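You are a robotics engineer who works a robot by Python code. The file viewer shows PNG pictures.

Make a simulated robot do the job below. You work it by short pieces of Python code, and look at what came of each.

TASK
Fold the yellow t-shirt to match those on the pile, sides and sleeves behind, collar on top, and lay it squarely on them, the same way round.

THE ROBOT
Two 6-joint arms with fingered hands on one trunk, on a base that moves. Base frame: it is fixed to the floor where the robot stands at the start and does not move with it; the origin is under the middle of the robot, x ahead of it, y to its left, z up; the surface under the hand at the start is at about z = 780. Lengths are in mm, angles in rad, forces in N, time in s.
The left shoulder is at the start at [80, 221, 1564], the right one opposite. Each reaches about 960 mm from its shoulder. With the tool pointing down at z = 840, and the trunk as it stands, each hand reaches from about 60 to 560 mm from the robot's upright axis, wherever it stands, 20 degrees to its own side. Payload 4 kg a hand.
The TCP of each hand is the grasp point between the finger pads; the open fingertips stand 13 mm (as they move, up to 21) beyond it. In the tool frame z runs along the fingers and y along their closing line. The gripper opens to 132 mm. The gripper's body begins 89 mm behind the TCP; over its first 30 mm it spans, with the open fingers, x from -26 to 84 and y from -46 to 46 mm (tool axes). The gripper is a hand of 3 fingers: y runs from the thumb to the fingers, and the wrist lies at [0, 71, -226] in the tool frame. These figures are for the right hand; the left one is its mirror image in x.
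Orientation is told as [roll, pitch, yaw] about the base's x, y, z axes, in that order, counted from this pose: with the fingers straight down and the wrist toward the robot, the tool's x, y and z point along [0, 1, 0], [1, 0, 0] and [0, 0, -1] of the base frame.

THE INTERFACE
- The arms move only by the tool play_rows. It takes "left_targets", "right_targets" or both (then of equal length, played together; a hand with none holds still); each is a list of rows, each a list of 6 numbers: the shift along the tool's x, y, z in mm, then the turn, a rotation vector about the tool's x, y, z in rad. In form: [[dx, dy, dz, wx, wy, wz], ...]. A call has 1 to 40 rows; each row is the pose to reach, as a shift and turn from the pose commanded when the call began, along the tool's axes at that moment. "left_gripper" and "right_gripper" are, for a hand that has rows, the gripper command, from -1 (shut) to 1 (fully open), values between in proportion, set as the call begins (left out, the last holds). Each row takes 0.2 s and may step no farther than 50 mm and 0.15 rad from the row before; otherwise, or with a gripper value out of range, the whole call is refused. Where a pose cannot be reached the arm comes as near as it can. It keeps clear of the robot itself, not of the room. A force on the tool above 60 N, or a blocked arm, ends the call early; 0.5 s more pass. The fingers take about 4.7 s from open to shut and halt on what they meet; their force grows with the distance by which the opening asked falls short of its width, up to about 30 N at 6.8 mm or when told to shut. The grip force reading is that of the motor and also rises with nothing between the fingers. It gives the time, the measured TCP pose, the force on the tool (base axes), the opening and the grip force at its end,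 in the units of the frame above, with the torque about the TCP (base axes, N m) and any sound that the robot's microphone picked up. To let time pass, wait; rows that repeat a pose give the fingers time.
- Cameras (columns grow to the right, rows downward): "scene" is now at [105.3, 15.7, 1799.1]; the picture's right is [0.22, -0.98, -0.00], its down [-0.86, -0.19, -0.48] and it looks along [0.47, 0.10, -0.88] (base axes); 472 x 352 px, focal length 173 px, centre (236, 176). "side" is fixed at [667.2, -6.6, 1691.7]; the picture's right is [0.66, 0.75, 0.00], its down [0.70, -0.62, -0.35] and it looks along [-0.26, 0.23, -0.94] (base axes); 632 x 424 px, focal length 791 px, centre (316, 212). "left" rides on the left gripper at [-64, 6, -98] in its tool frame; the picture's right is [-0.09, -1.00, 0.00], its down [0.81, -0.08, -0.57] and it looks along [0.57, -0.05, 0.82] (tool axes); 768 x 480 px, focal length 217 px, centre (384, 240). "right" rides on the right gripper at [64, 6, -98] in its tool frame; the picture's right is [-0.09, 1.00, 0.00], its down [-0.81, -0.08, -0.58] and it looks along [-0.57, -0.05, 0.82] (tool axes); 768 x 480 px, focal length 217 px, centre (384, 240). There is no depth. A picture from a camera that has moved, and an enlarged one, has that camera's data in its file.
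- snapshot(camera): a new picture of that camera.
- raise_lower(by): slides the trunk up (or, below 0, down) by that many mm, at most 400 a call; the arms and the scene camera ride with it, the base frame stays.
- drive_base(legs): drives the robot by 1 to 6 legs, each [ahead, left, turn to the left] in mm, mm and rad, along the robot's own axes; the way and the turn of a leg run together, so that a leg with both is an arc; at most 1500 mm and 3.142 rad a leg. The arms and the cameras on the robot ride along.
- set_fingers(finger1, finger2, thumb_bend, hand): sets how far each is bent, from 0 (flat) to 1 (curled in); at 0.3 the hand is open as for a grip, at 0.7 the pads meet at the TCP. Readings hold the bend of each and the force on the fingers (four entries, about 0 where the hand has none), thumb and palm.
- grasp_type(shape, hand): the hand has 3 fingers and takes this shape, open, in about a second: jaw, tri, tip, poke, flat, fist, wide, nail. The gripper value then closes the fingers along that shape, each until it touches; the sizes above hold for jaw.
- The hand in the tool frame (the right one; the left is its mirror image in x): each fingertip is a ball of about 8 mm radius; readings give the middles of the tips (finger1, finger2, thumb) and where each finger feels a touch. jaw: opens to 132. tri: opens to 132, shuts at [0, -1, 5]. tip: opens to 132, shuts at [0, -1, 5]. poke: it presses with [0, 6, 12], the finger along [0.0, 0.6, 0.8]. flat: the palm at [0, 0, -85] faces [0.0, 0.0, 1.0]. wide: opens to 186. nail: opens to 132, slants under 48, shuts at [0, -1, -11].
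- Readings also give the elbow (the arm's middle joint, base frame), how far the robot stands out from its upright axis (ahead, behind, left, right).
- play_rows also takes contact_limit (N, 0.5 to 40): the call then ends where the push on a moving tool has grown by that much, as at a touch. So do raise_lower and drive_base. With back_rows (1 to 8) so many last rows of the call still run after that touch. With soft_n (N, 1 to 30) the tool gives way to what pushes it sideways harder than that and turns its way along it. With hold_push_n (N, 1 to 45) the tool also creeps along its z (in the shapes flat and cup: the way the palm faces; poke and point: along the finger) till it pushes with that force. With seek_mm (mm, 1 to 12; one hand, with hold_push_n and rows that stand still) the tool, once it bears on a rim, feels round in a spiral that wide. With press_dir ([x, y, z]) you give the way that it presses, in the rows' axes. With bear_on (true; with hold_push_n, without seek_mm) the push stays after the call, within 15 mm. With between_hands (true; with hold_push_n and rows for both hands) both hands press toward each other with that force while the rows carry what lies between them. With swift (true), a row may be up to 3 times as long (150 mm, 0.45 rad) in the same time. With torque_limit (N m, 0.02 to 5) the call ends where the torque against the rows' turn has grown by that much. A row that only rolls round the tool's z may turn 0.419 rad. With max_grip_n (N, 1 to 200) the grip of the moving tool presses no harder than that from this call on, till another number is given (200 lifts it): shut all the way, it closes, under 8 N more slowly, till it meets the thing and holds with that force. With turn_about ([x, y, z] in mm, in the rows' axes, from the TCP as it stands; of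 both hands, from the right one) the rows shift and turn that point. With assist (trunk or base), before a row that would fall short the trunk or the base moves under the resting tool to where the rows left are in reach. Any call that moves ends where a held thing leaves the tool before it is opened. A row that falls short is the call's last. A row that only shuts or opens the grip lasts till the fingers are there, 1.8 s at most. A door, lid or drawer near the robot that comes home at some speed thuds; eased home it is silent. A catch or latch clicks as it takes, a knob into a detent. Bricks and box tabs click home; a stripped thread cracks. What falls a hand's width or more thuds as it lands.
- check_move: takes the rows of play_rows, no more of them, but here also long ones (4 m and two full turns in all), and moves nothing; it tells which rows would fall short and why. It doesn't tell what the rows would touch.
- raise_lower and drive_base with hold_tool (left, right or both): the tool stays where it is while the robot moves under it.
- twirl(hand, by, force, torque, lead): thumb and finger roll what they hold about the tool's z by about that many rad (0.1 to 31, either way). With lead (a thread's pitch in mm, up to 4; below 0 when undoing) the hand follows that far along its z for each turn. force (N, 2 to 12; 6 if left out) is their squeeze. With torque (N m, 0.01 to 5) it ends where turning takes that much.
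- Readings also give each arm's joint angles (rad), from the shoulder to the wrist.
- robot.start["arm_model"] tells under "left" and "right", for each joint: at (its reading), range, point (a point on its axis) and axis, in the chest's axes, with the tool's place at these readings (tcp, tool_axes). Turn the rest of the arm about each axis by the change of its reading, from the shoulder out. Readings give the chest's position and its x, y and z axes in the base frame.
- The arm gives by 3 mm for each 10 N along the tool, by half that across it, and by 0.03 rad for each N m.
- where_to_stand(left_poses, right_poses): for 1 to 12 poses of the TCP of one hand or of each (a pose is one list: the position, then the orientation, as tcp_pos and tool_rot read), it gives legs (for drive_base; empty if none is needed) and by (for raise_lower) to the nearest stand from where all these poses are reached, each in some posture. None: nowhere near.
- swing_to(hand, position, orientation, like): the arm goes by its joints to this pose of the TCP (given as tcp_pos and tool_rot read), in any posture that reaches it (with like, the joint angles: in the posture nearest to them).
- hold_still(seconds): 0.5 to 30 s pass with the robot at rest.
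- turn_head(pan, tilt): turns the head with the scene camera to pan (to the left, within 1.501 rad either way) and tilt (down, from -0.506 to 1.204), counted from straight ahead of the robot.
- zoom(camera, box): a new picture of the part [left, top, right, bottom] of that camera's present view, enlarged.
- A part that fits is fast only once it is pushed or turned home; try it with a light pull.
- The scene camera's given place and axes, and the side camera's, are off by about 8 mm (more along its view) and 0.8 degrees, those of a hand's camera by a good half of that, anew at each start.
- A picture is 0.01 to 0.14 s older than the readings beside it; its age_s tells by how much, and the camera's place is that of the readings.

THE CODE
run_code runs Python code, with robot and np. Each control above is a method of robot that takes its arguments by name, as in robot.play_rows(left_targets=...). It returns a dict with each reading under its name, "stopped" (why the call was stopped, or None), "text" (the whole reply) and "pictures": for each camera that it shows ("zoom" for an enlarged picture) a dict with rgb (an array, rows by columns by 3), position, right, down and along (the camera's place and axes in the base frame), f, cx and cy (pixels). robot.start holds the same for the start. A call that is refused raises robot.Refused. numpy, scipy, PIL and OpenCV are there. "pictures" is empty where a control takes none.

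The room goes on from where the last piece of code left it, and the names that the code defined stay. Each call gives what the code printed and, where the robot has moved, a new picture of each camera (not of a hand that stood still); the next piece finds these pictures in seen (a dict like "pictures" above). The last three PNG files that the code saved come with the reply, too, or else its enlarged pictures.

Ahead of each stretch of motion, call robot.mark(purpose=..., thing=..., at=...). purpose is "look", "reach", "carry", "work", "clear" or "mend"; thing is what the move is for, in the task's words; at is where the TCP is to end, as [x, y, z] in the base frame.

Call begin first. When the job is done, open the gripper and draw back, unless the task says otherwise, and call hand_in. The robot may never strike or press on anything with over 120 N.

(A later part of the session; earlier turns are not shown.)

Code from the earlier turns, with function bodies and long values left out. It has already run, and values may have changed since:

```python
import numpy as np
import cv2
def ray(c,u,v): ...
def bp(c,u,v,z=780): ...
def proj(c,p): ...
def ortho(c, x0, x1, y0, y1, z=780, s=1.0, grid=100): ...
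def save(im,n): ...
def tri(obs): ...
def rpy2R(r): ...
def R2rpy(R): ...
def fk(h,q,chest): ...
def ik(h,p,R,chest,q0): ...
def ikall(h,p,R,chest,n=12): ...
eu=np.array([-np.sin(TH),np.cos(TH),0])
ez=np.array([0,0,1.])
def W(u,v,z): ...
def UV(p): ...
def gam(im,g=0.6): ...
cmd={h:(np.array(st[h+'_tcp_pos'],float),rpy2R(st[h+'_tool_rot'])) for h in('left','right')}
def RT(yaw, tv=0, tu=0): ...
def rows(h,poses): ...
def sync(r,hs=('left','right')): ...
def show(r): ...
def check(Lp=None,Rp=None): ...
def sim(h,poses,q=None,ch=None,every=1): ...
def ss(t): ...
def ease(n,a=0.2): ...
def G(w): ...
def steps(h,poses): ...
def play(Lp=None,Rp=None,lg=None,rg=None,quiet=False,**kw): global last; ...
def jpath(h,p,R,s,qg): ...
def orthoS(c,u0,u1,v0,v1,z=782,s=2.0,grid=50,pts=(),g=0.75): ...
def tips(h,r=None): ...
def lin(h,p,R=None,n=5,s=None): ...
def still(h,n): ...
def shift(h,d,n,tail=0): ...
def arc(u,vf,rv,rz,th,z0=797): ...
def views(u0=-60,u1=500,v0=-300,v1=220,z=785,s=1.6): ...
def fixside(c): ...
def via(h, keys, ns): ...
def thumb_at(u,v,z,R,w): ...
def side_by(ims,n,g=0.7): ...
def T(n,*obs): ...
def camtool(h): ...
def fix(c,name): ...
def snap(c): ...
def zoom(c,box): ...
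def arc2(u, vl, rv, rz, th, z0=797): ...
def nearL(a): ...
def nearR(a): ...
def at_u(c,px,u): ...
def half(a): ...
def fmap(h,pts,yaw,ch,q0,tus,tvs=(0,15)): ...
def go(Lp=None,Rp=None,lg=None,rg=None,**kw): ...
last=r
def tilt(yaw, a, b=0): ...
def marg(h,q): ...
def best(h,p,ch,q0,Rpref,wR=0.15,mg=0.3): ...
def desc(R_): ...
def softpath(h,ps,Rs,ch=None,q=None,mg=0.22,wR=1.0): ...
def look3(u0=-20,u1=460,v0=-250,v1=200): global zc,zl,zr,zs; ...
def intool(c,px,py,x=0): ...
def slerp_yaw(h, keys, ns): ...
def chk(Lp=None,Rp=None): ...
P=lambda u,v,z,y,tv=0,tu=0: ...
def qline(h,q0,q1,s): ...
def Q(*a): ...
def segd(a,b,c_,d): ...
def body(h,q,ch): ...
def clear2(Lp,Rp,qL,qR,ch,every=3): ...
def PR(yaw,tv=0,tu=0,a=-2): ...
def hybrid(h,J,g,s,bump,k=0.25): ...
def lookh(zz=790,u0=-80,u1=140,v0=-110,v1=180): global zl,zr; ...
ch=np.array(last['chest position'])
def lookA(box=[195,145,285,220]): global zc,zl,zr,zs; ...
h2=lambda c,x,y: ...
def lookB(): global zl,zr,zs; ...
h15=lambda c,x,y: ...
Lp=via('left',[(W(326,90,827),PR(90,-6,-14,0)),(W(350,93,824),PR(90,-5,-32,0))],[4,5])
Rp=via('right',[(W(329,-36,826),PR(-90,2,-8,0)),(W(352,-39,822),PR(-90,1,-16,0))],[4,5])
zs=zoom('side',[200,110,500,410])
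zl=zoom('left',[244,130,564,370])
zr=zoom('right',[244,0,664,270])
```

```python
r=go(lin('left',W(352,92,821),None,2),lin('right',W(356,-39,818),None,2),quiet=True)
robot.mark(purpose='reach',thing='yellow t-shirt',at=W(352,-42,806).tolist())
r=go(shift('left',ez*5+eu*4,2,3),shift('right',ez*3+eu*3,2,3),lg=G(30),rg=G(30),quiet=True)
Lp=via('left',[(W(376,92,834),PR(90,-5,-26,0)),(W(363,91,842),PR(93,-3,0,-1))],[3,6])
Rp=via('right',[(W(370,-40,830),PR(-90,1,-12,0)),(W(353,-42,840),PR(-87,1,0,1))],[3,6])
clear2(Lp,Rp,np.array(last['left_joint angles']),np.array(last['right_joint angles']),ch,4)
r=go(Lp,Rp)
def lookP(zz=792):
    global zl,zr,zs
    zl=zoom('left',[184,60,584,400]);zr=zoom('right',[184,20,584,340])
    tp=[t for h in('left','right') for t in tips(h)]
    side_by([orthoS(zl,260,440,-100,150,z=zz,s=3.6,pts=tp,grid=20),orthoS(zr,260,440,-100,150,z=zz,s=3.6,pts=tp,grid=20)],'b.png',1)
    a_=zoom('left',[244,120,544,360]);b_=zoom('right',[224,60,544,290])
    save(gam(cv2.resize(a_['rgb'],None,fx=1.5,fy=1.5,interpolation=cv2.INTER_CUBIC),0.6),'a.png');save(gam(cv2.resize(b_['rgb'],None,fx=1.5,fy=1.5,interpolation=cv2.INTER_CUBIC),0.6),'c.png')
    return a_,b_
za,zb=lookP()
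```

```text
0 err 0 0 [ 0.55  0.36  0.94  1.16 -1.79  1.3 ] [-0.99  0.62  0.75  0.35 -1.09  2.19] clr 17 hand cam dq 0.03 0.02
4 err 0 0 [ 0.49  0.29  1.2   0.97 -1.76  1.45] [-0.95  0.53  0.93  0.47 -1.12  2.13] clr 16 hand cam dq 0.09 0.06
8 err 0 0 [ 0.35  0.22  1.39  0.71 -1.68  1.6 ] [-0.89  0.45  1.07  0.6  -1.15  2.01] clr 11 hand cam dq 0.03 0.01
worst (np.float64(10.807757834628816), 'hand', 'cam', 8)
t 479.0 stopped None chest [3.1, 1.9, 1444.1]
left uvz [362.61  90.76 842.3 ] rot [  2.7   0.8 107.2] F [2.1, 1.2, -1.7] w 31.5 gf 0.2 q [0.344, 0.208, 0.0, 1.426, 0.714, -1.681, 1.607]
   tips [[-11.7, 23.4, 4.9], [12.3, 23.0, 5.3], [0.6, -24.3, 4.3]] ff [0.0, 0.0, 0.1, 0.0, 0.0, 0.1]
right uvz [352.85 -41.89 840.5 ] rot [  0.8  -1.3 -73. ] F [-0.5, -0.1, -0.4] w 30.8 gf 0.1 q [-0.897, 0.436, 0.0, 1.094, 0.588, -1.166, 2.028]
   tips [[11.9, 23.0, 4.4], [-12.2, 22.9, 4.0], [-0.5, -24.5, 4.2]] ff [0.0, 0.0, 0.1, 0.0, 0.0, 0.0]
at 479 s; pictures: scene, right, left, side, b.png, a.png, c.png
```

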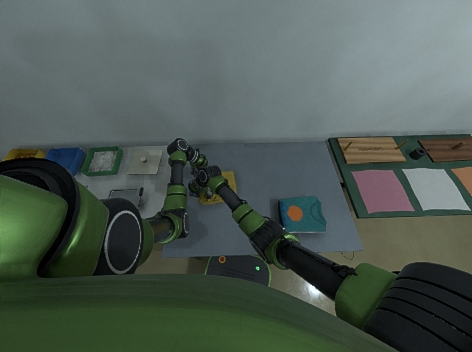

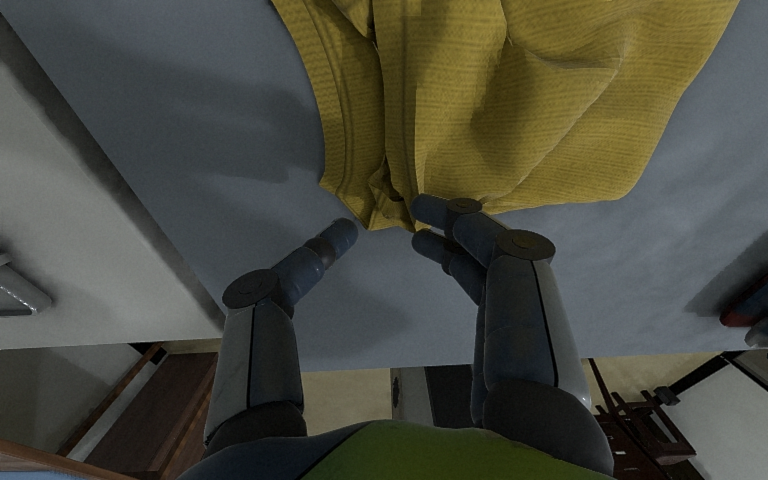

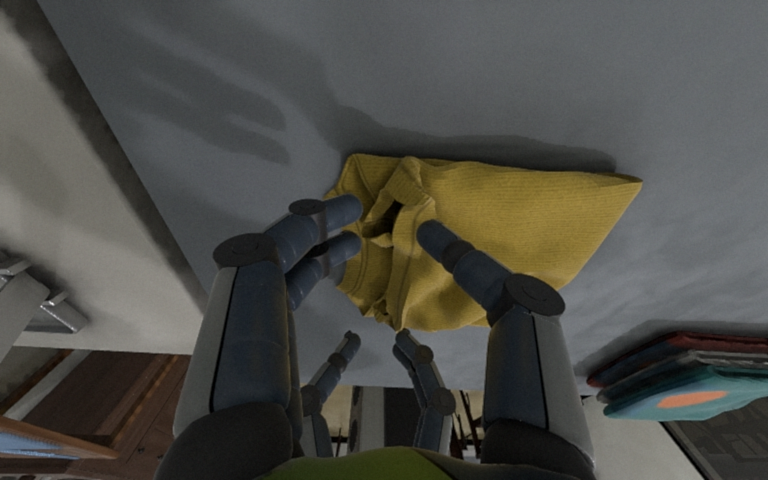

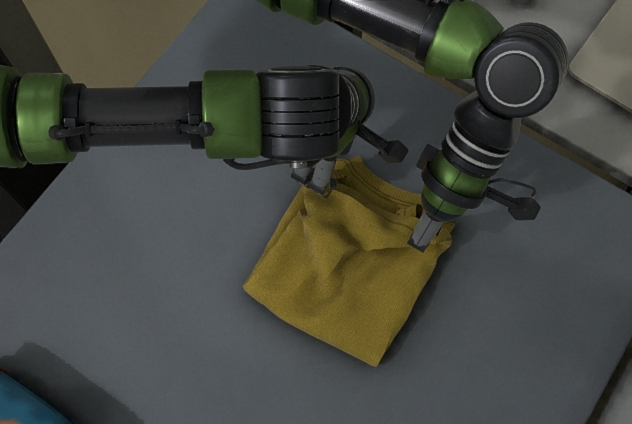

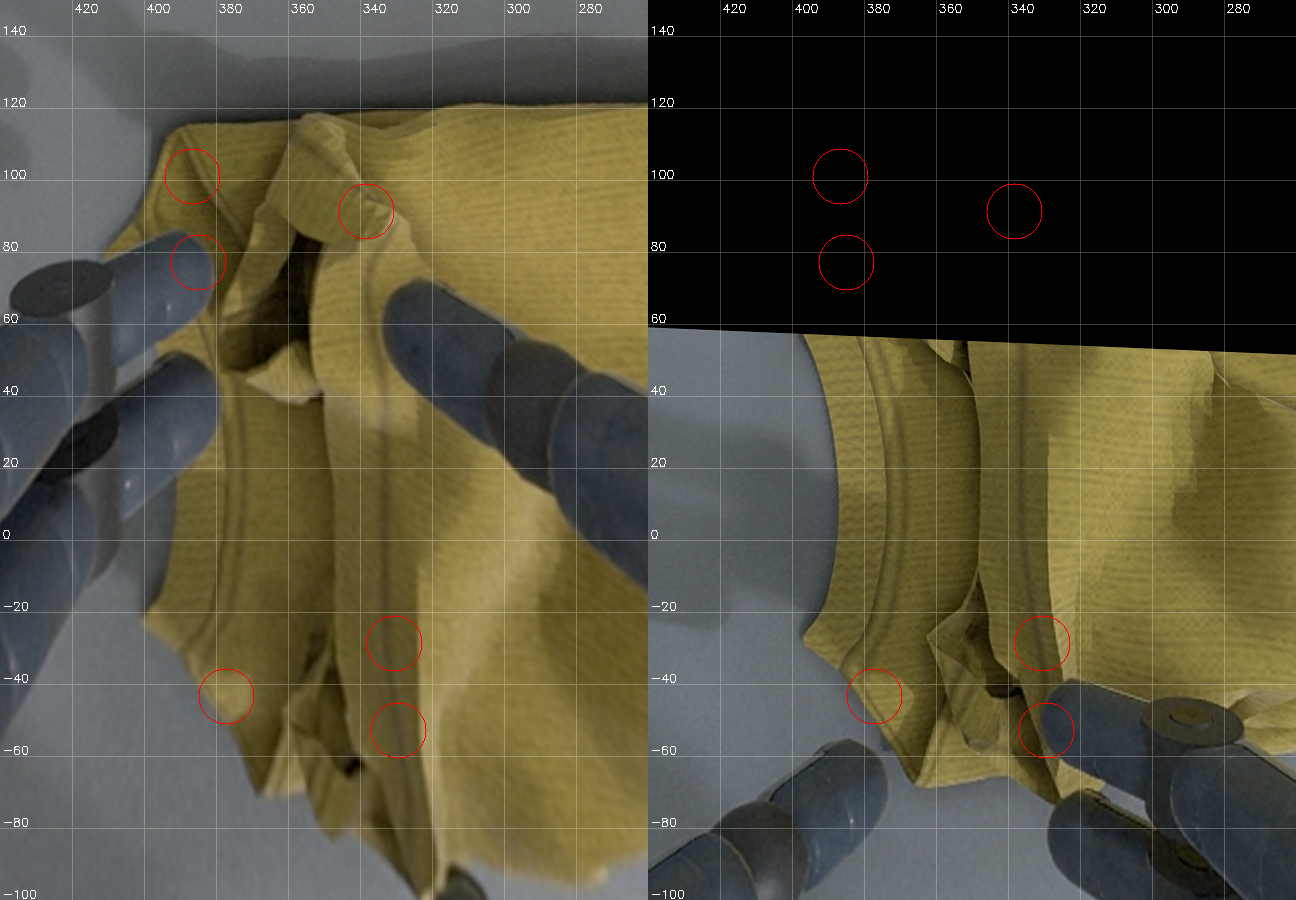

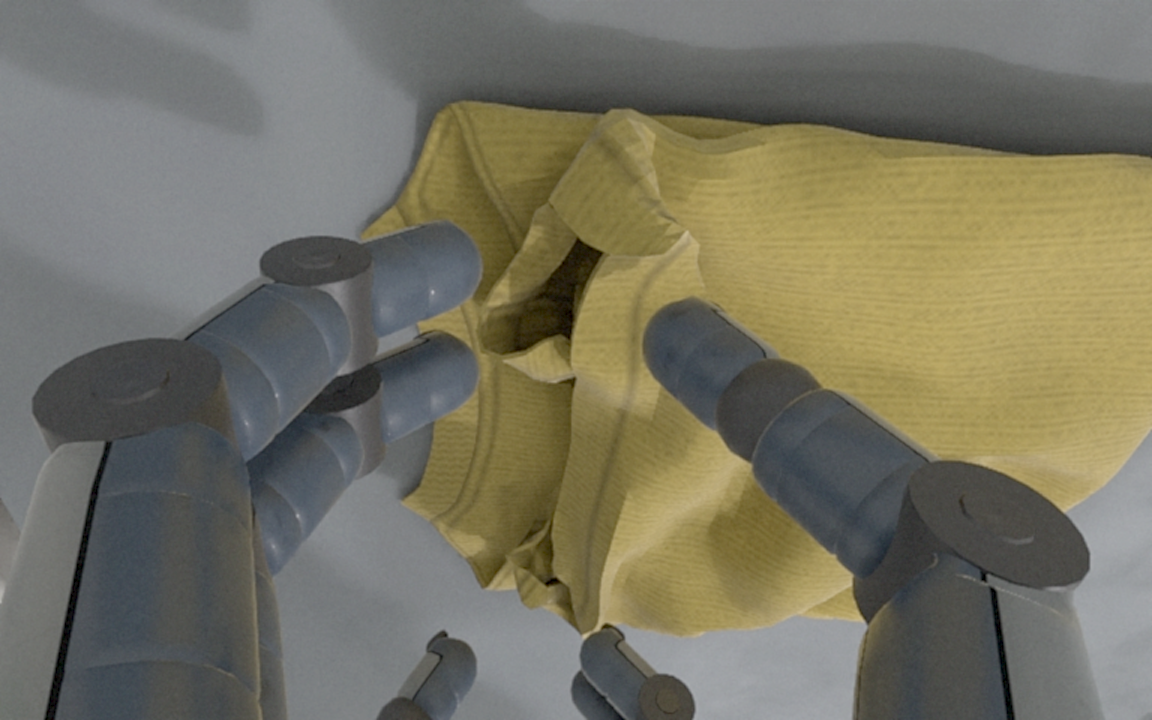

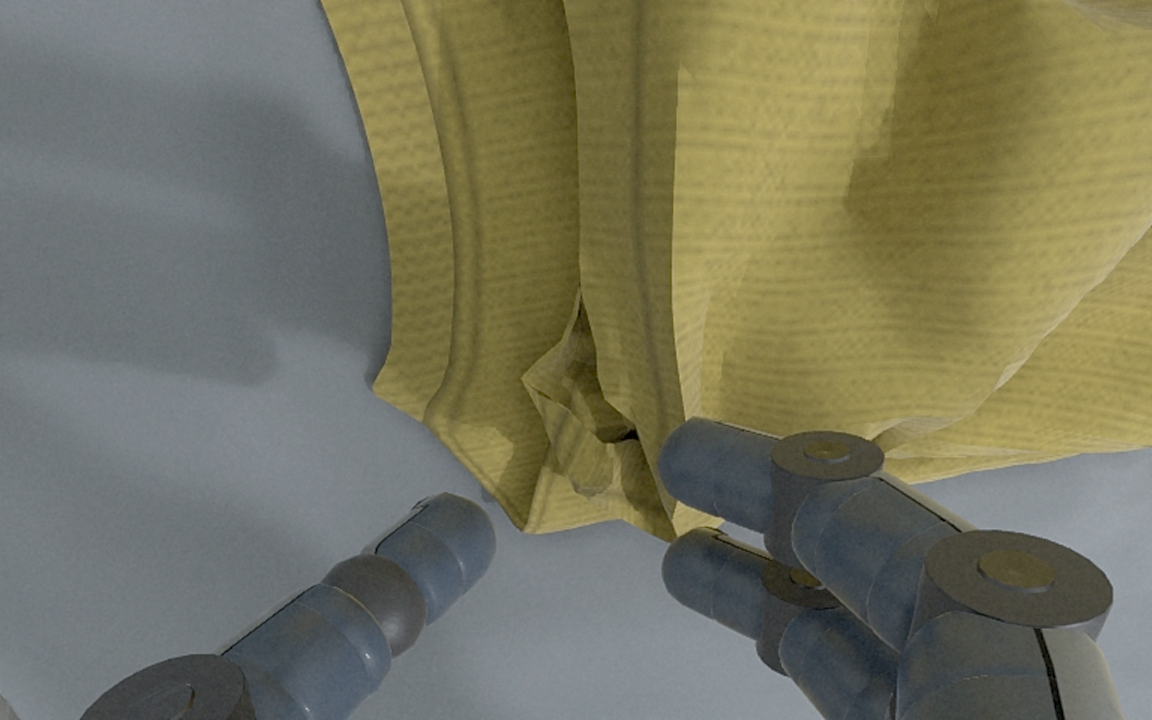

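```python
zs=zoom('side',[225,140,470,390]);save(gam(cv2.resize(zs['rgb'],None,fx=2,fy=2,interpolation=cv2.INTER_CUBIC),0.65),'a.png')
T('near front corner',h15(za,590,632),h15(zb,675,540))
T('near flap tip',h15(za,505,557),h15(zb,523,378))
T('near flap',h15(za,535,607),h15(zb,592,495))
T('near shoulder',h15(za,485,588),h15(zb,527,533))
T('near neck',h15(za,403,500),h15(zb,373,388))
zr=zoom('right',[400,0,768,230]);save(gam(cv2.resize(zr['rgb'],None,fx=1.5,fy=1.5,interpolation=cv2.INTER_CUBIC),0.6),'c.png')
zl=zoom('left',[384,130,684,350]);save(gam(cv2.resize(zl['rgb'],None,fx=1.5,fy=1.5,interpolation=cv2.INTER_CUBIC),0.6),'b.png')
```

```text
near front corner [329.17 -58.4  814.5 ] [0.3, 0.3]
near flap tip [362.34 -20.3  811.9 ] [1.6, 1.6]
near flap [349.27 -46.92 812.8 ] [1.4, 1.4]
near shoulder [366.26 -67.99 793.1 ] [1.5, 1.5]
near neck [400.33 -30.18 784.1 ] [1.1, 1.1]
at 479 s; pictures: a.png, c.png, b.png
```

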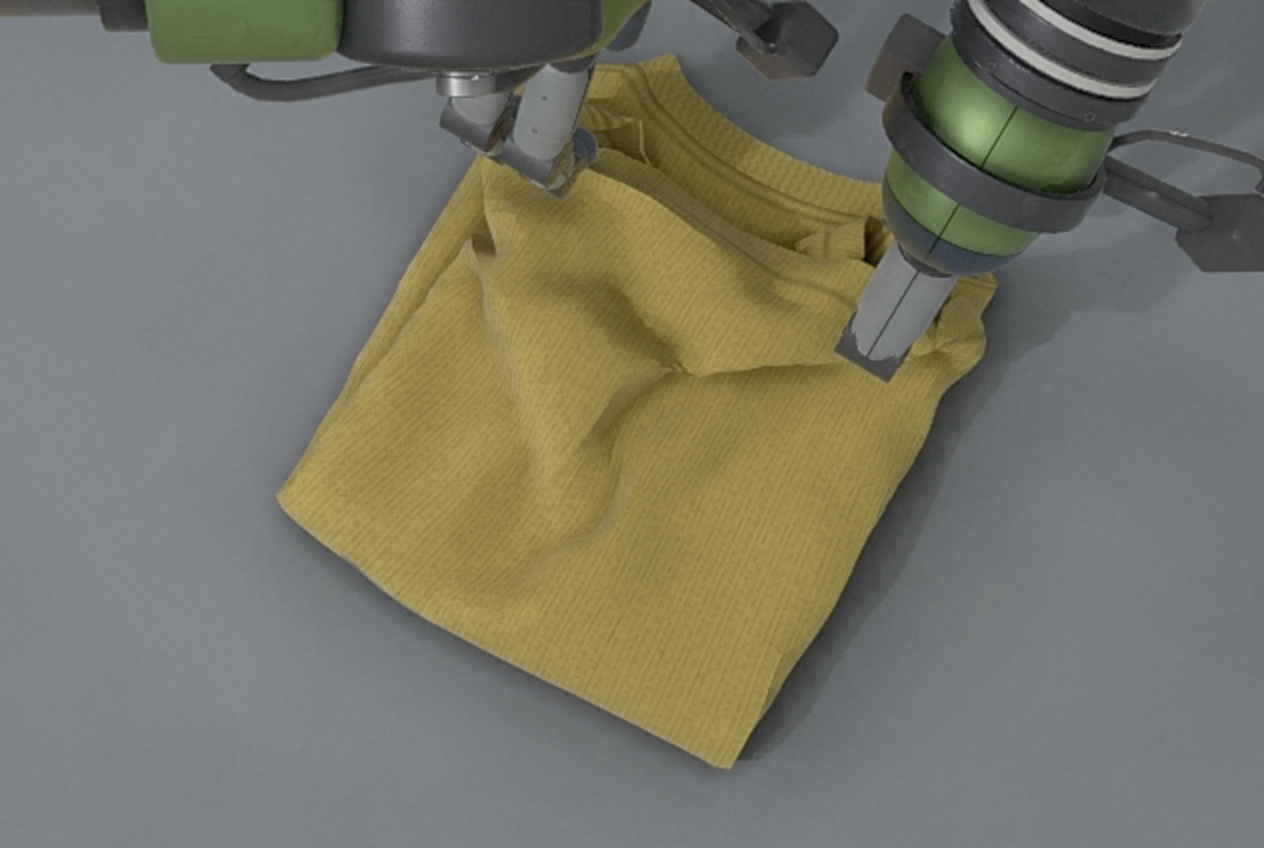

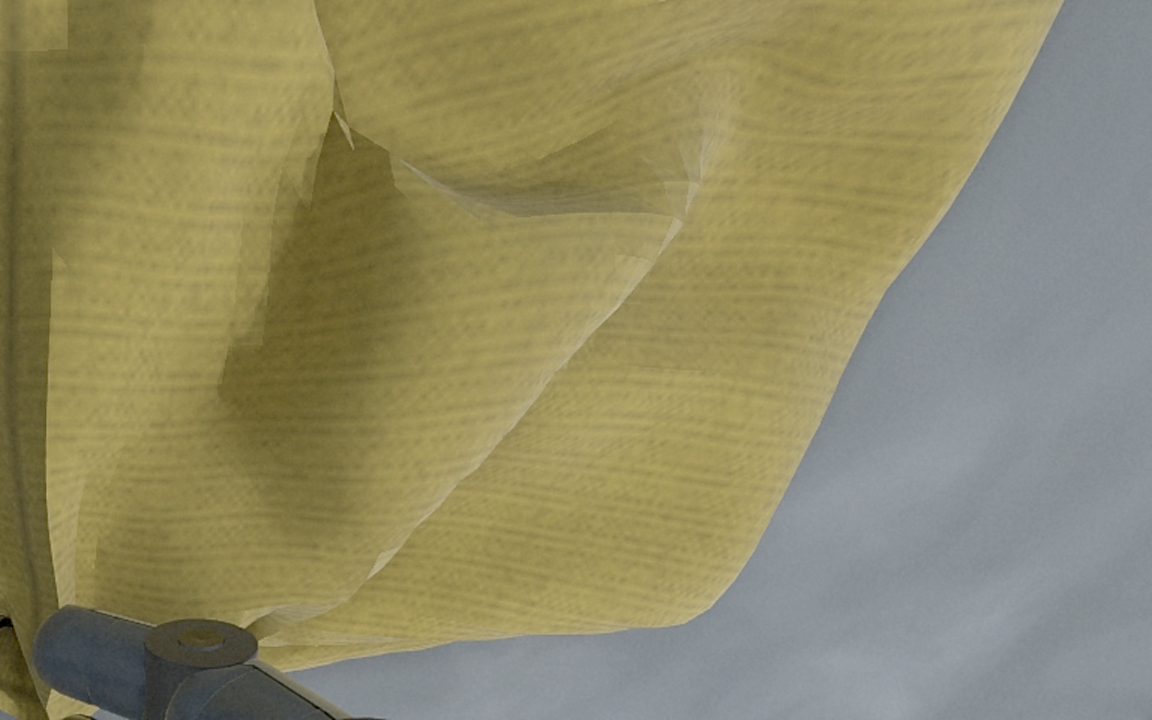

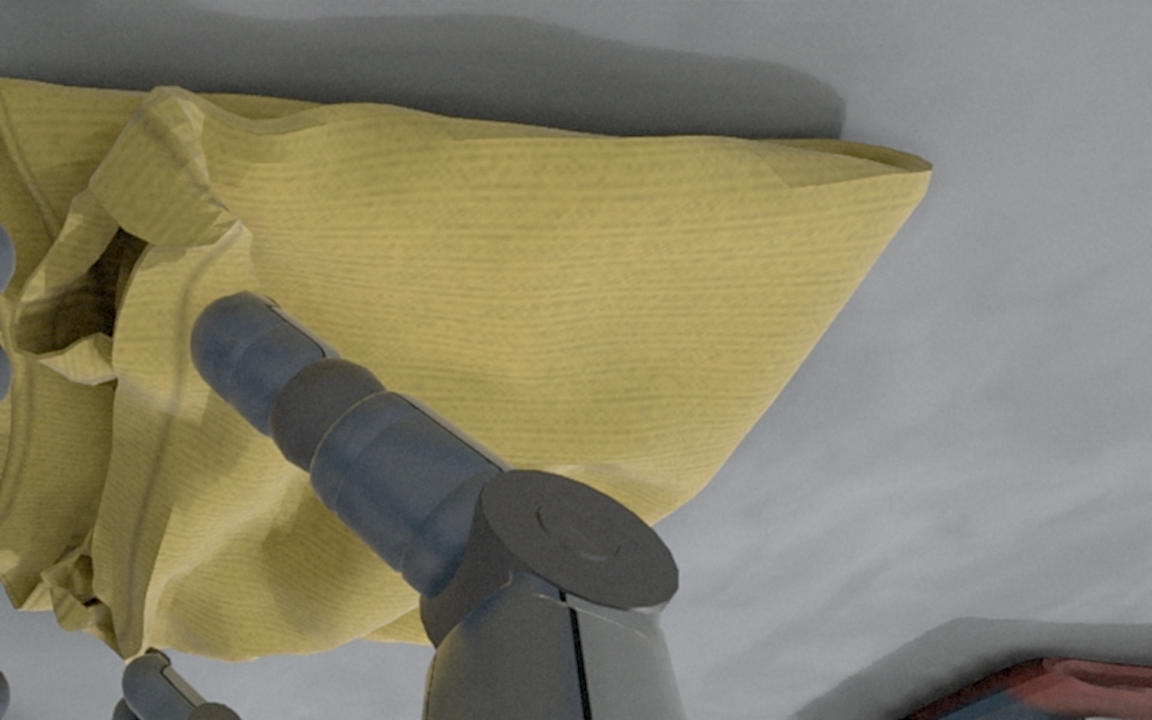

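```python
r=go(lin('left',W(361,92,808),PR(93,-2,0,-4),5),lin('right',W(347,-39,808),PR(-87,1,0,4),5),quiet=True)
r=play(still('left',5),still('right',5),hold_push_n=8)
print(tips('left').round(1),tips('right').round(1))
za,zb=lookP(788)
```

```text
t 481.9 stopped None chest [2.0, 1.4, 1444.2]
left uvz [360.08  92.19 802.8 ] rot [  1.5   4.  107.5] F [2.5, 1.2, 4.8] w 31.5 gf 0.0 q [0.367, 0.215, 0.0, 1.285, 0.764, -1.58, 1.494]
   tips [[-11.7, 23.4, 4.9], [12.3, 23.0, 5.3], [0.6, -24.3, 4.3]] ff [0.0, 0.0, 0.1, 0.1, 0.0, 0.1]
right uvz [345.97 -38.36 799.6 ] rot [  1.   -4.1 -73.1] F [-1.2, -1.0, 6.1] w 29.6 gf 0.0 q [-0.901, 0.487, 0.0, 0.899, 0.574, -1.059, 1.965]
   tips [[11.8, 22.7, 5.9], [-12.2, 22.9, 4.0], [-0.5, -24.5, 4.2]] ff [0.2, 0.0, 0.0, 0.0, 0.1, 0.0]
[[383.7 102.4 796. ]
 [381.9  78.5 796.2]
 [335.5  92.9 800.2]] [[323.5 -25.4 795.5]
 [322.3 -49.4 797.1]
 [370.1 -39.9 793.6]]
at 482 s; pictures: scene, right, left, side, b.png, a.png, c.png
```

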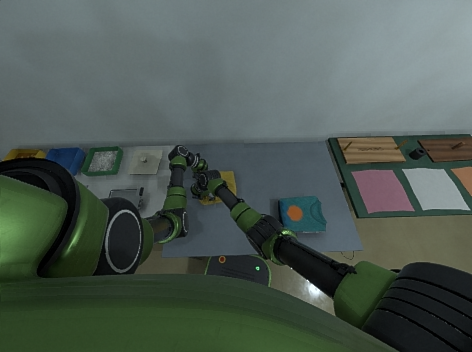

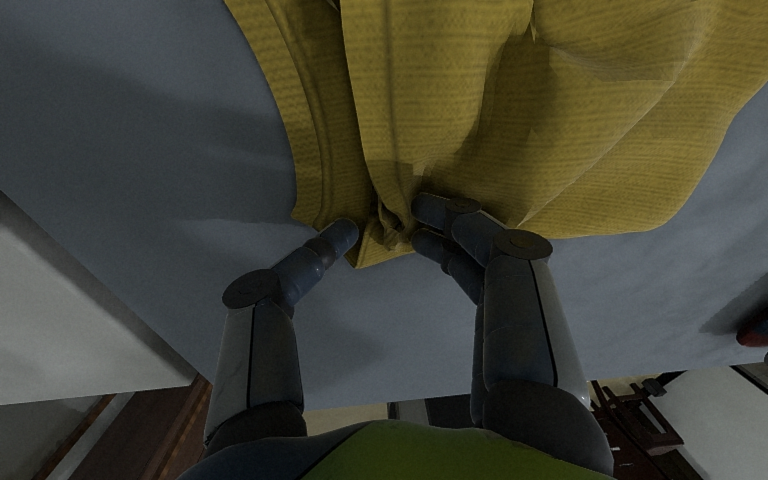

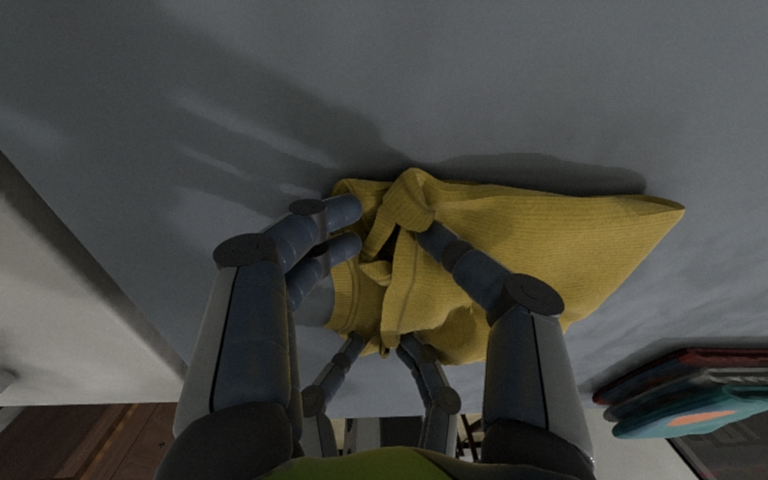

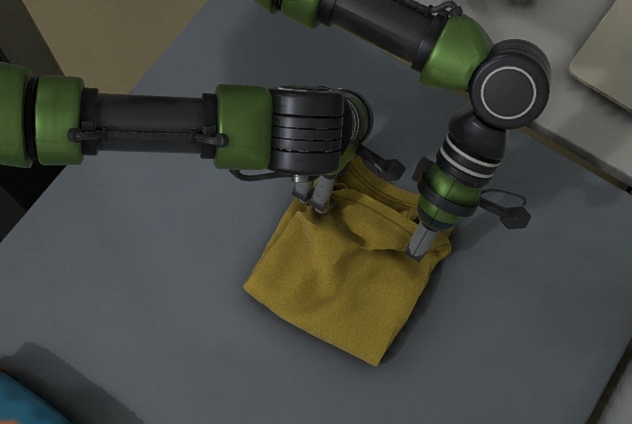

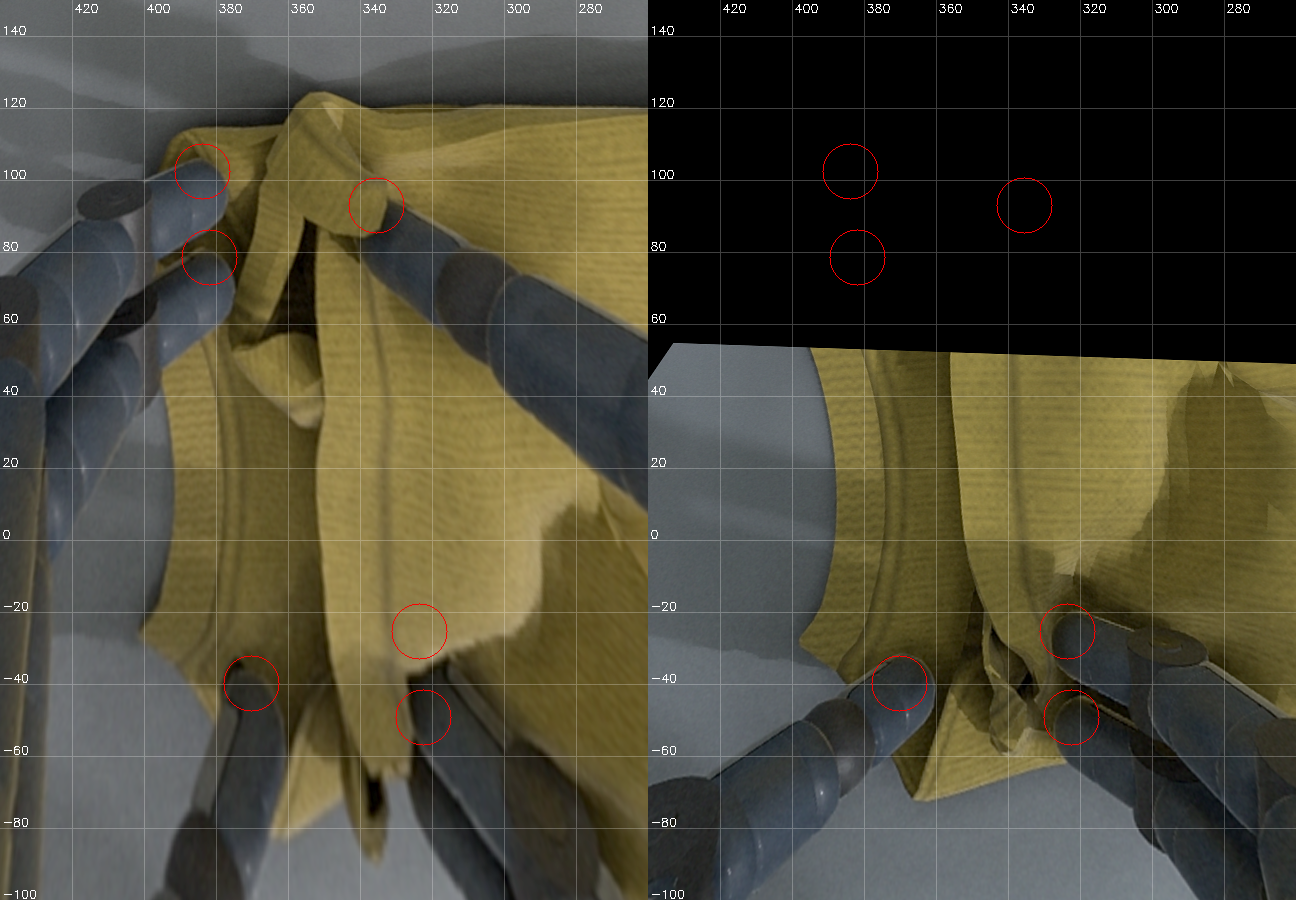

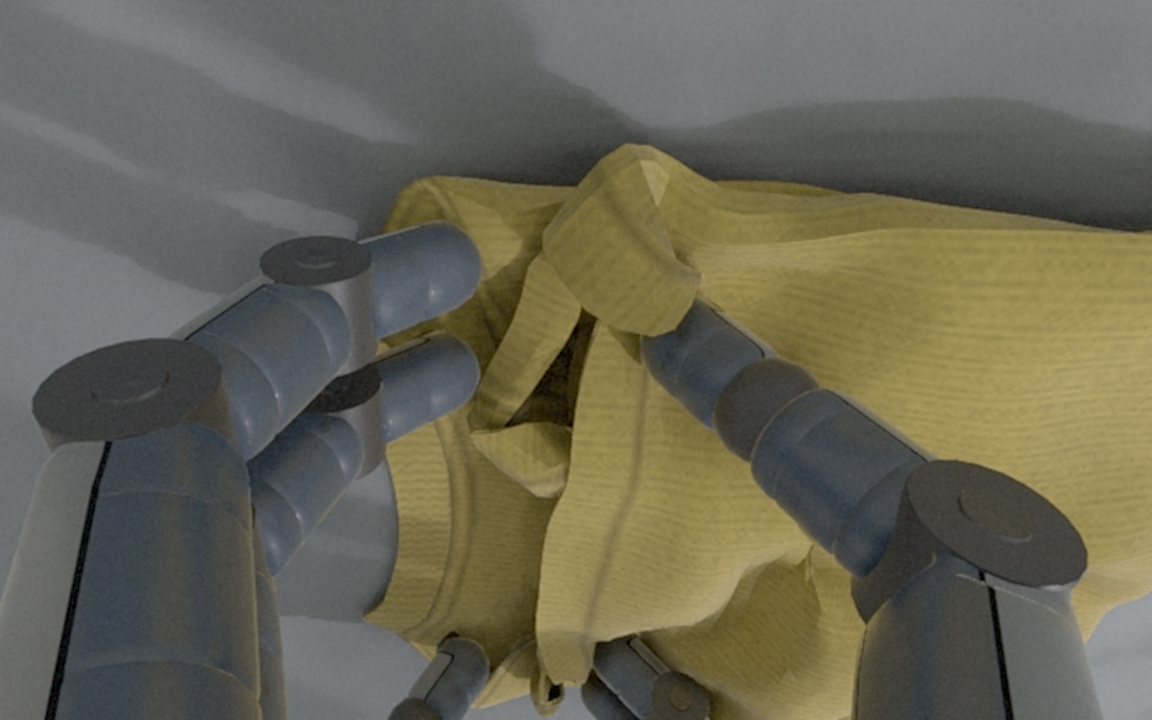

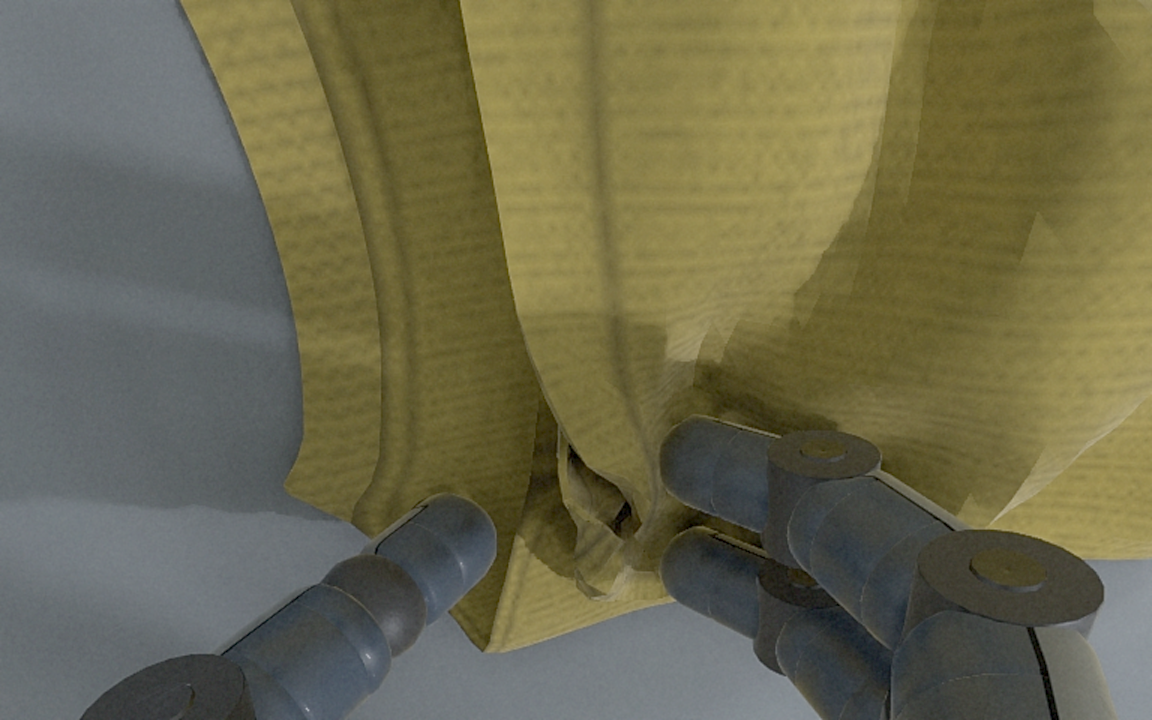

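```python
Lp=lin('left',cmd['left'][0]-ez*2,PR(93,-2,0,-10),2);Rp=lin('right',cmd['right'][0]-ez*1,PR(-87,0,0,8),2)
r=play(Lp+[Lp[-1]]*3,Rp+[Rp[-1]]*3,hold_push_n=8)
print(tips('left').round(1),tips('right').round(1))
```

```text
t 483.6 stopped None chest [1.4, 1.7, 1444.2]
left uvz [360.32  92.04 800.1 ] rot [  2.   10.  107.6] F [2.3, 3.0, 6.5] w 30.8 gf 0.0 q [0.414, 0.236, 0.0, 1.218, 0.862, -1.602, 1.435]
   tips [[-11.7, 23.4, 4.9], [12.3, 23.0, 5.3], [0.6, -24.3, 4.3]] ff [0.0, 0.1, 0.1, 0.0, 0.0, 0.0]
right uvz [346.92 -38.02 798.2 ] rot [  0.1  -7.9 -72.6] F [-1.8, -0.4, 8.6] w 30.0 gf 0.1 q [-0.92, 0.539, 0.0, 0.815, 0.517, -1.068, 1.997]
   tips [[12.8, 22.4, 5.3], [-12.2, 22.9, 4.0], [-0.5, -24.5, 4.2]] ff [0.1, 0.0, 0.1, 0.0, 0.0, 0.0]
[[383.1 102.2 790.8]
 [381.3  78.3 791.3]
 [335.6  92.8 800.1]] [[324.8 -23.9 796.1]
 [323.  -48.9 797.4]
 [370.5 -39.8 790.7]]
at 484 s; pictures: scene, right, left, side
```

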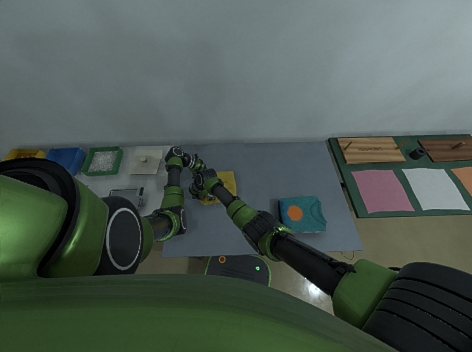

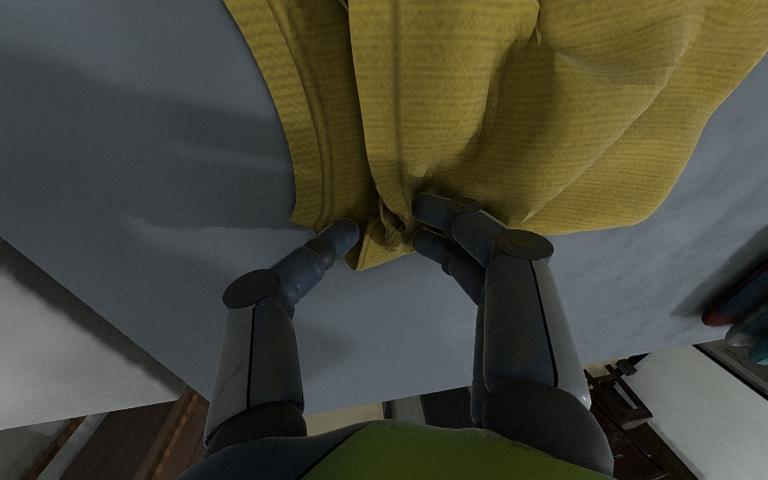

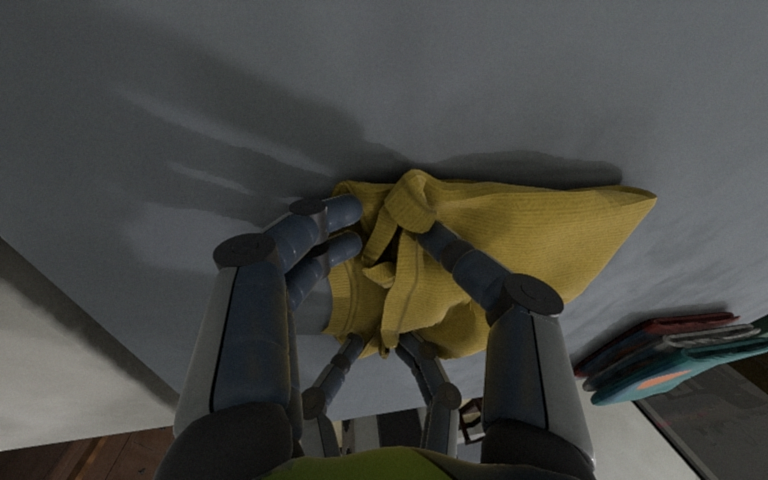

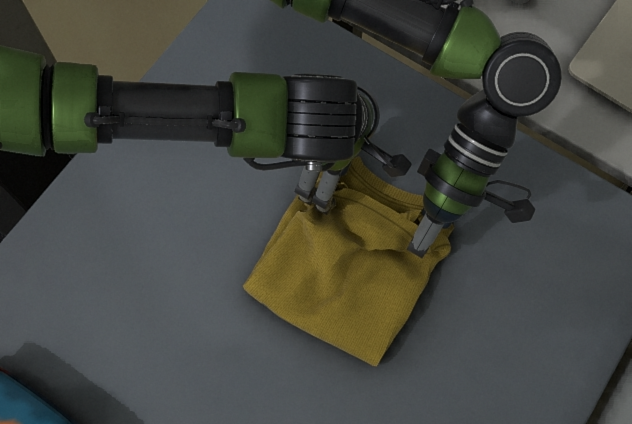

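```python
pl_=cmd['left'][0];pr_=cmd['right'][0]
Lp=[(pl_,PR(93,-2,0,a)) for a in (-14,-17,-20,-20,-20,-20,-20)]
Rp=[(pr_,PR(-87,0,0,a)) for a in (10,12.5,15,15,15,15,15)]
r=play(Lp,Rp,lg=-1,rg=-1,hold_push_n=8,max_grip_n=12)
print(tips('left').round(1),tips('right').round(1))
za,zb=lookP(788)
```

```text
t 485.7 stopped None chest [2.0, 1.7, 1444.1]
left uvz [359.91  92.04 796.6 ] rot [  2.3  19.6 107.7] F [2.8, 2.2, 3.2] w 8.0 gf 11.6 q [0.485, 0.272, 0.0, 1.094, 1.009, -1.644, 1.328]
   tips [[-12.5, 1.3, 5.0], [12.3, 0.8, 5.6], [0.1, -22.8, 4.0]] ff [0.1, 0.0, 0.1, 0.0, 0.0, 0.0]
right uvz [346.62 -36.86 798.1 ] rot [ -0.3 -15.2 -72.9] F [-0.4, -1.1, 8.4] w 4.2 gf 12.0 q [-0.96, 0.63, 0.0, 0.67, 0.393, -1.059, 2.082]
   tips [[11.6, 11.0, 5.2], [-11.3, 9.8, 5.7], [0.0, -9.3, 3.9]] ff [0.0, 0.0, 0.0, 0.1, 0.0, 0.0]
[[360.  104.3 791. ]
 [358.2  79.6 791.5]
 [337.1  93.2 800.5]] [[335.2 -24.7 795.9]
 [335.1 -47.6 795.2]
 [354.6 -37.3 791.9]]
at 486 s; pictures: scene, right, left, side, b.png, a.png, c.png
```

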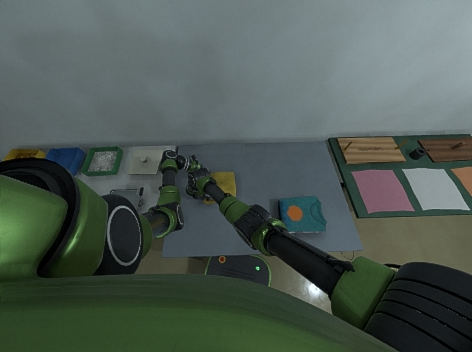

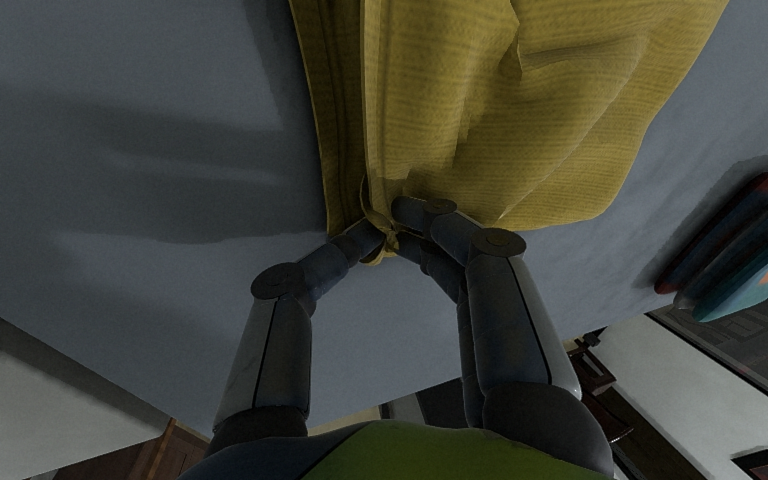

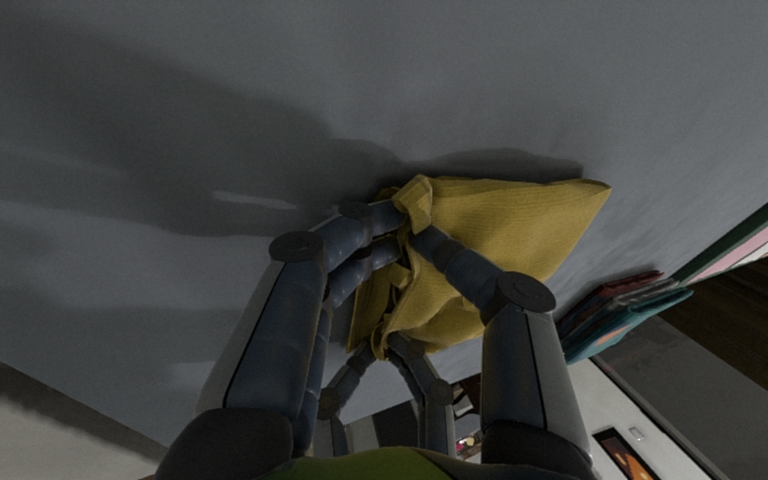

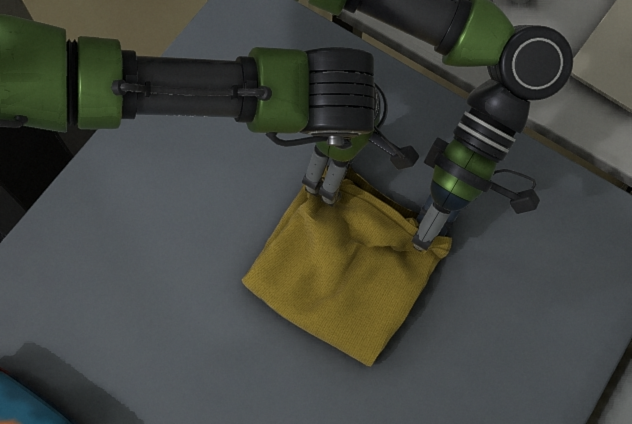

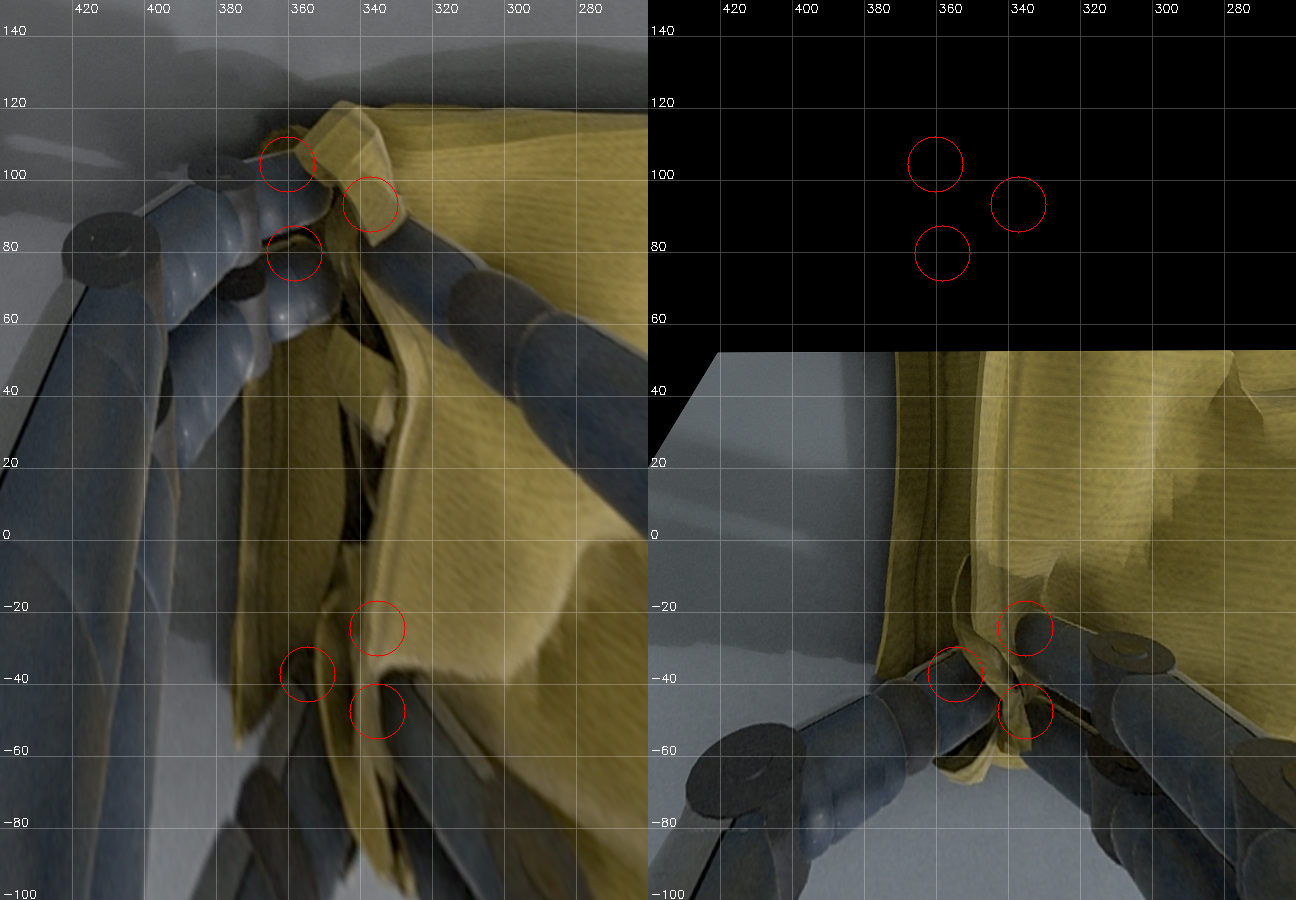

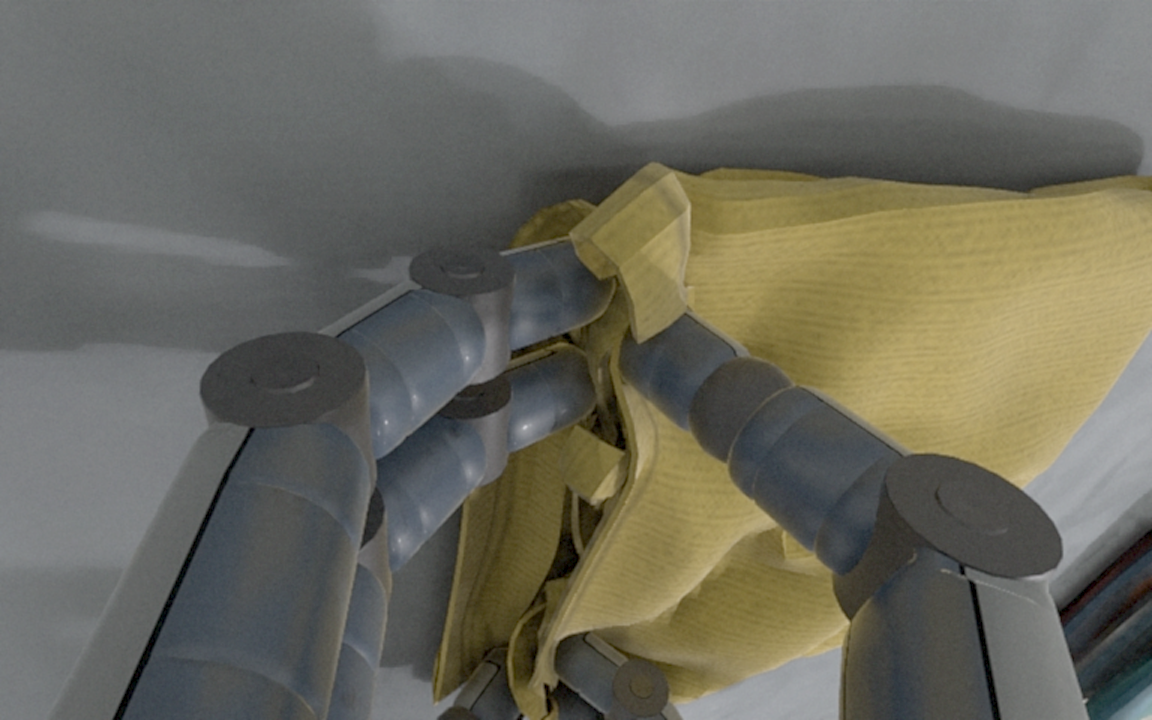

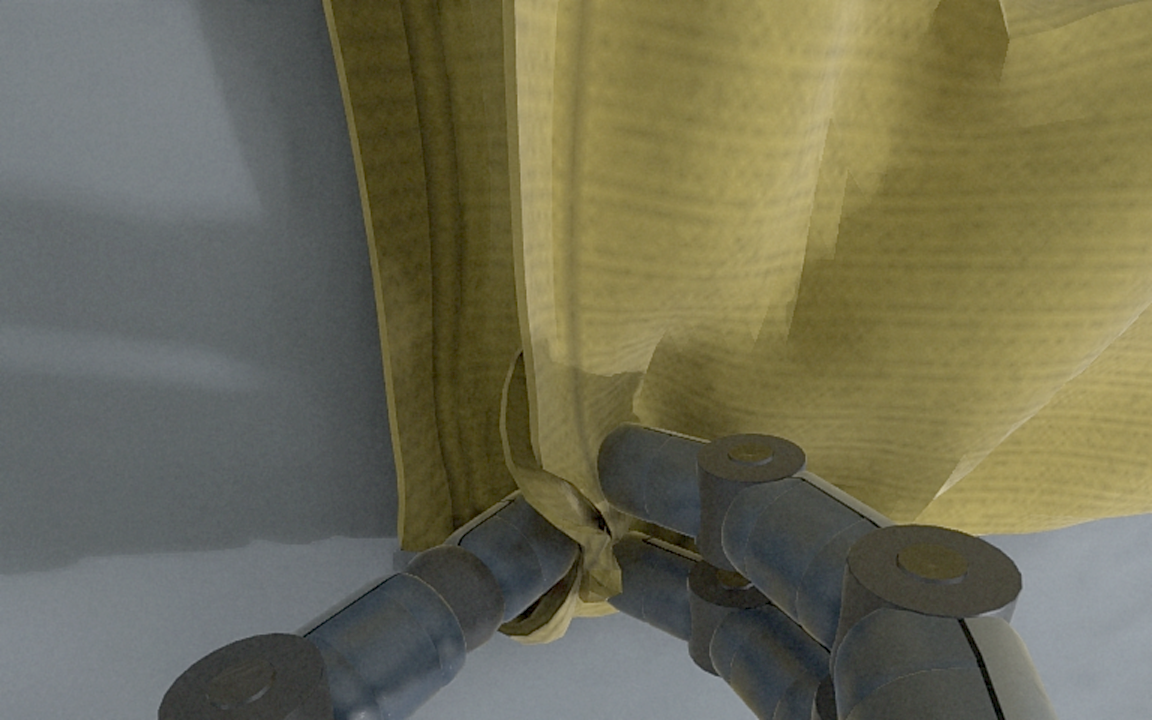

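```python
robot.mark(purpose='carry',thing='yellow t-shirt',at=W(-200,-215,860).tolist())
r=go(lin('left',W(352,92,846),PR(93,-3,0,-20),6),lin('right',W(339,-37,846),PR(-87,2,0,15),6))
za,zb=lookP(788)
zs=zoom('side',[225,140,470,390]);save(gam(cv2.resize(zs['rgb'],None,fx=2,fy=2,interpolation=cv2.INTER_CUBIC),0.65),'b.png')
```

```text
t 488.1 stopped None chest [3.3, 2.5, 1444.1]
left uvz [351.5   91.46 843.8 ] rot [  3.6  19.6 108.2] F [2.7, 0.9, -2.4] w 3.8 gf 11.3 q [0.466, 0.237, 0.0, 1.286, 1.025, -1.719, 1.491]
   tips [[-12.2, 0.6, 4.2], [12.5, -0.9, 3.7], [0.0, -15.9, 2.6]] ff [0.0, 0.0, 0.0, 0.1, 0.0, 0.1]
right uvz [337.73 -38.39 842.6 ] rot [  1.9 -14.9 -73. ] F [-1.1, -0.2, -0.5] w 3.4 gf 12.0 q [-0.958, 0.506, 0.0, 1.014, 0.344, -1.237, 2.149]
   tips [[11.7, 9.9, 5.2], [-11.5, 9.0, 4.1], [0.6, -7.6, 3.3]] ff [0.0, 0.1, 0.0, 0.0, 0.0, 0.0]
at 488 s; pictures: scene, right, left, side, a.png, c.png, b.png
```

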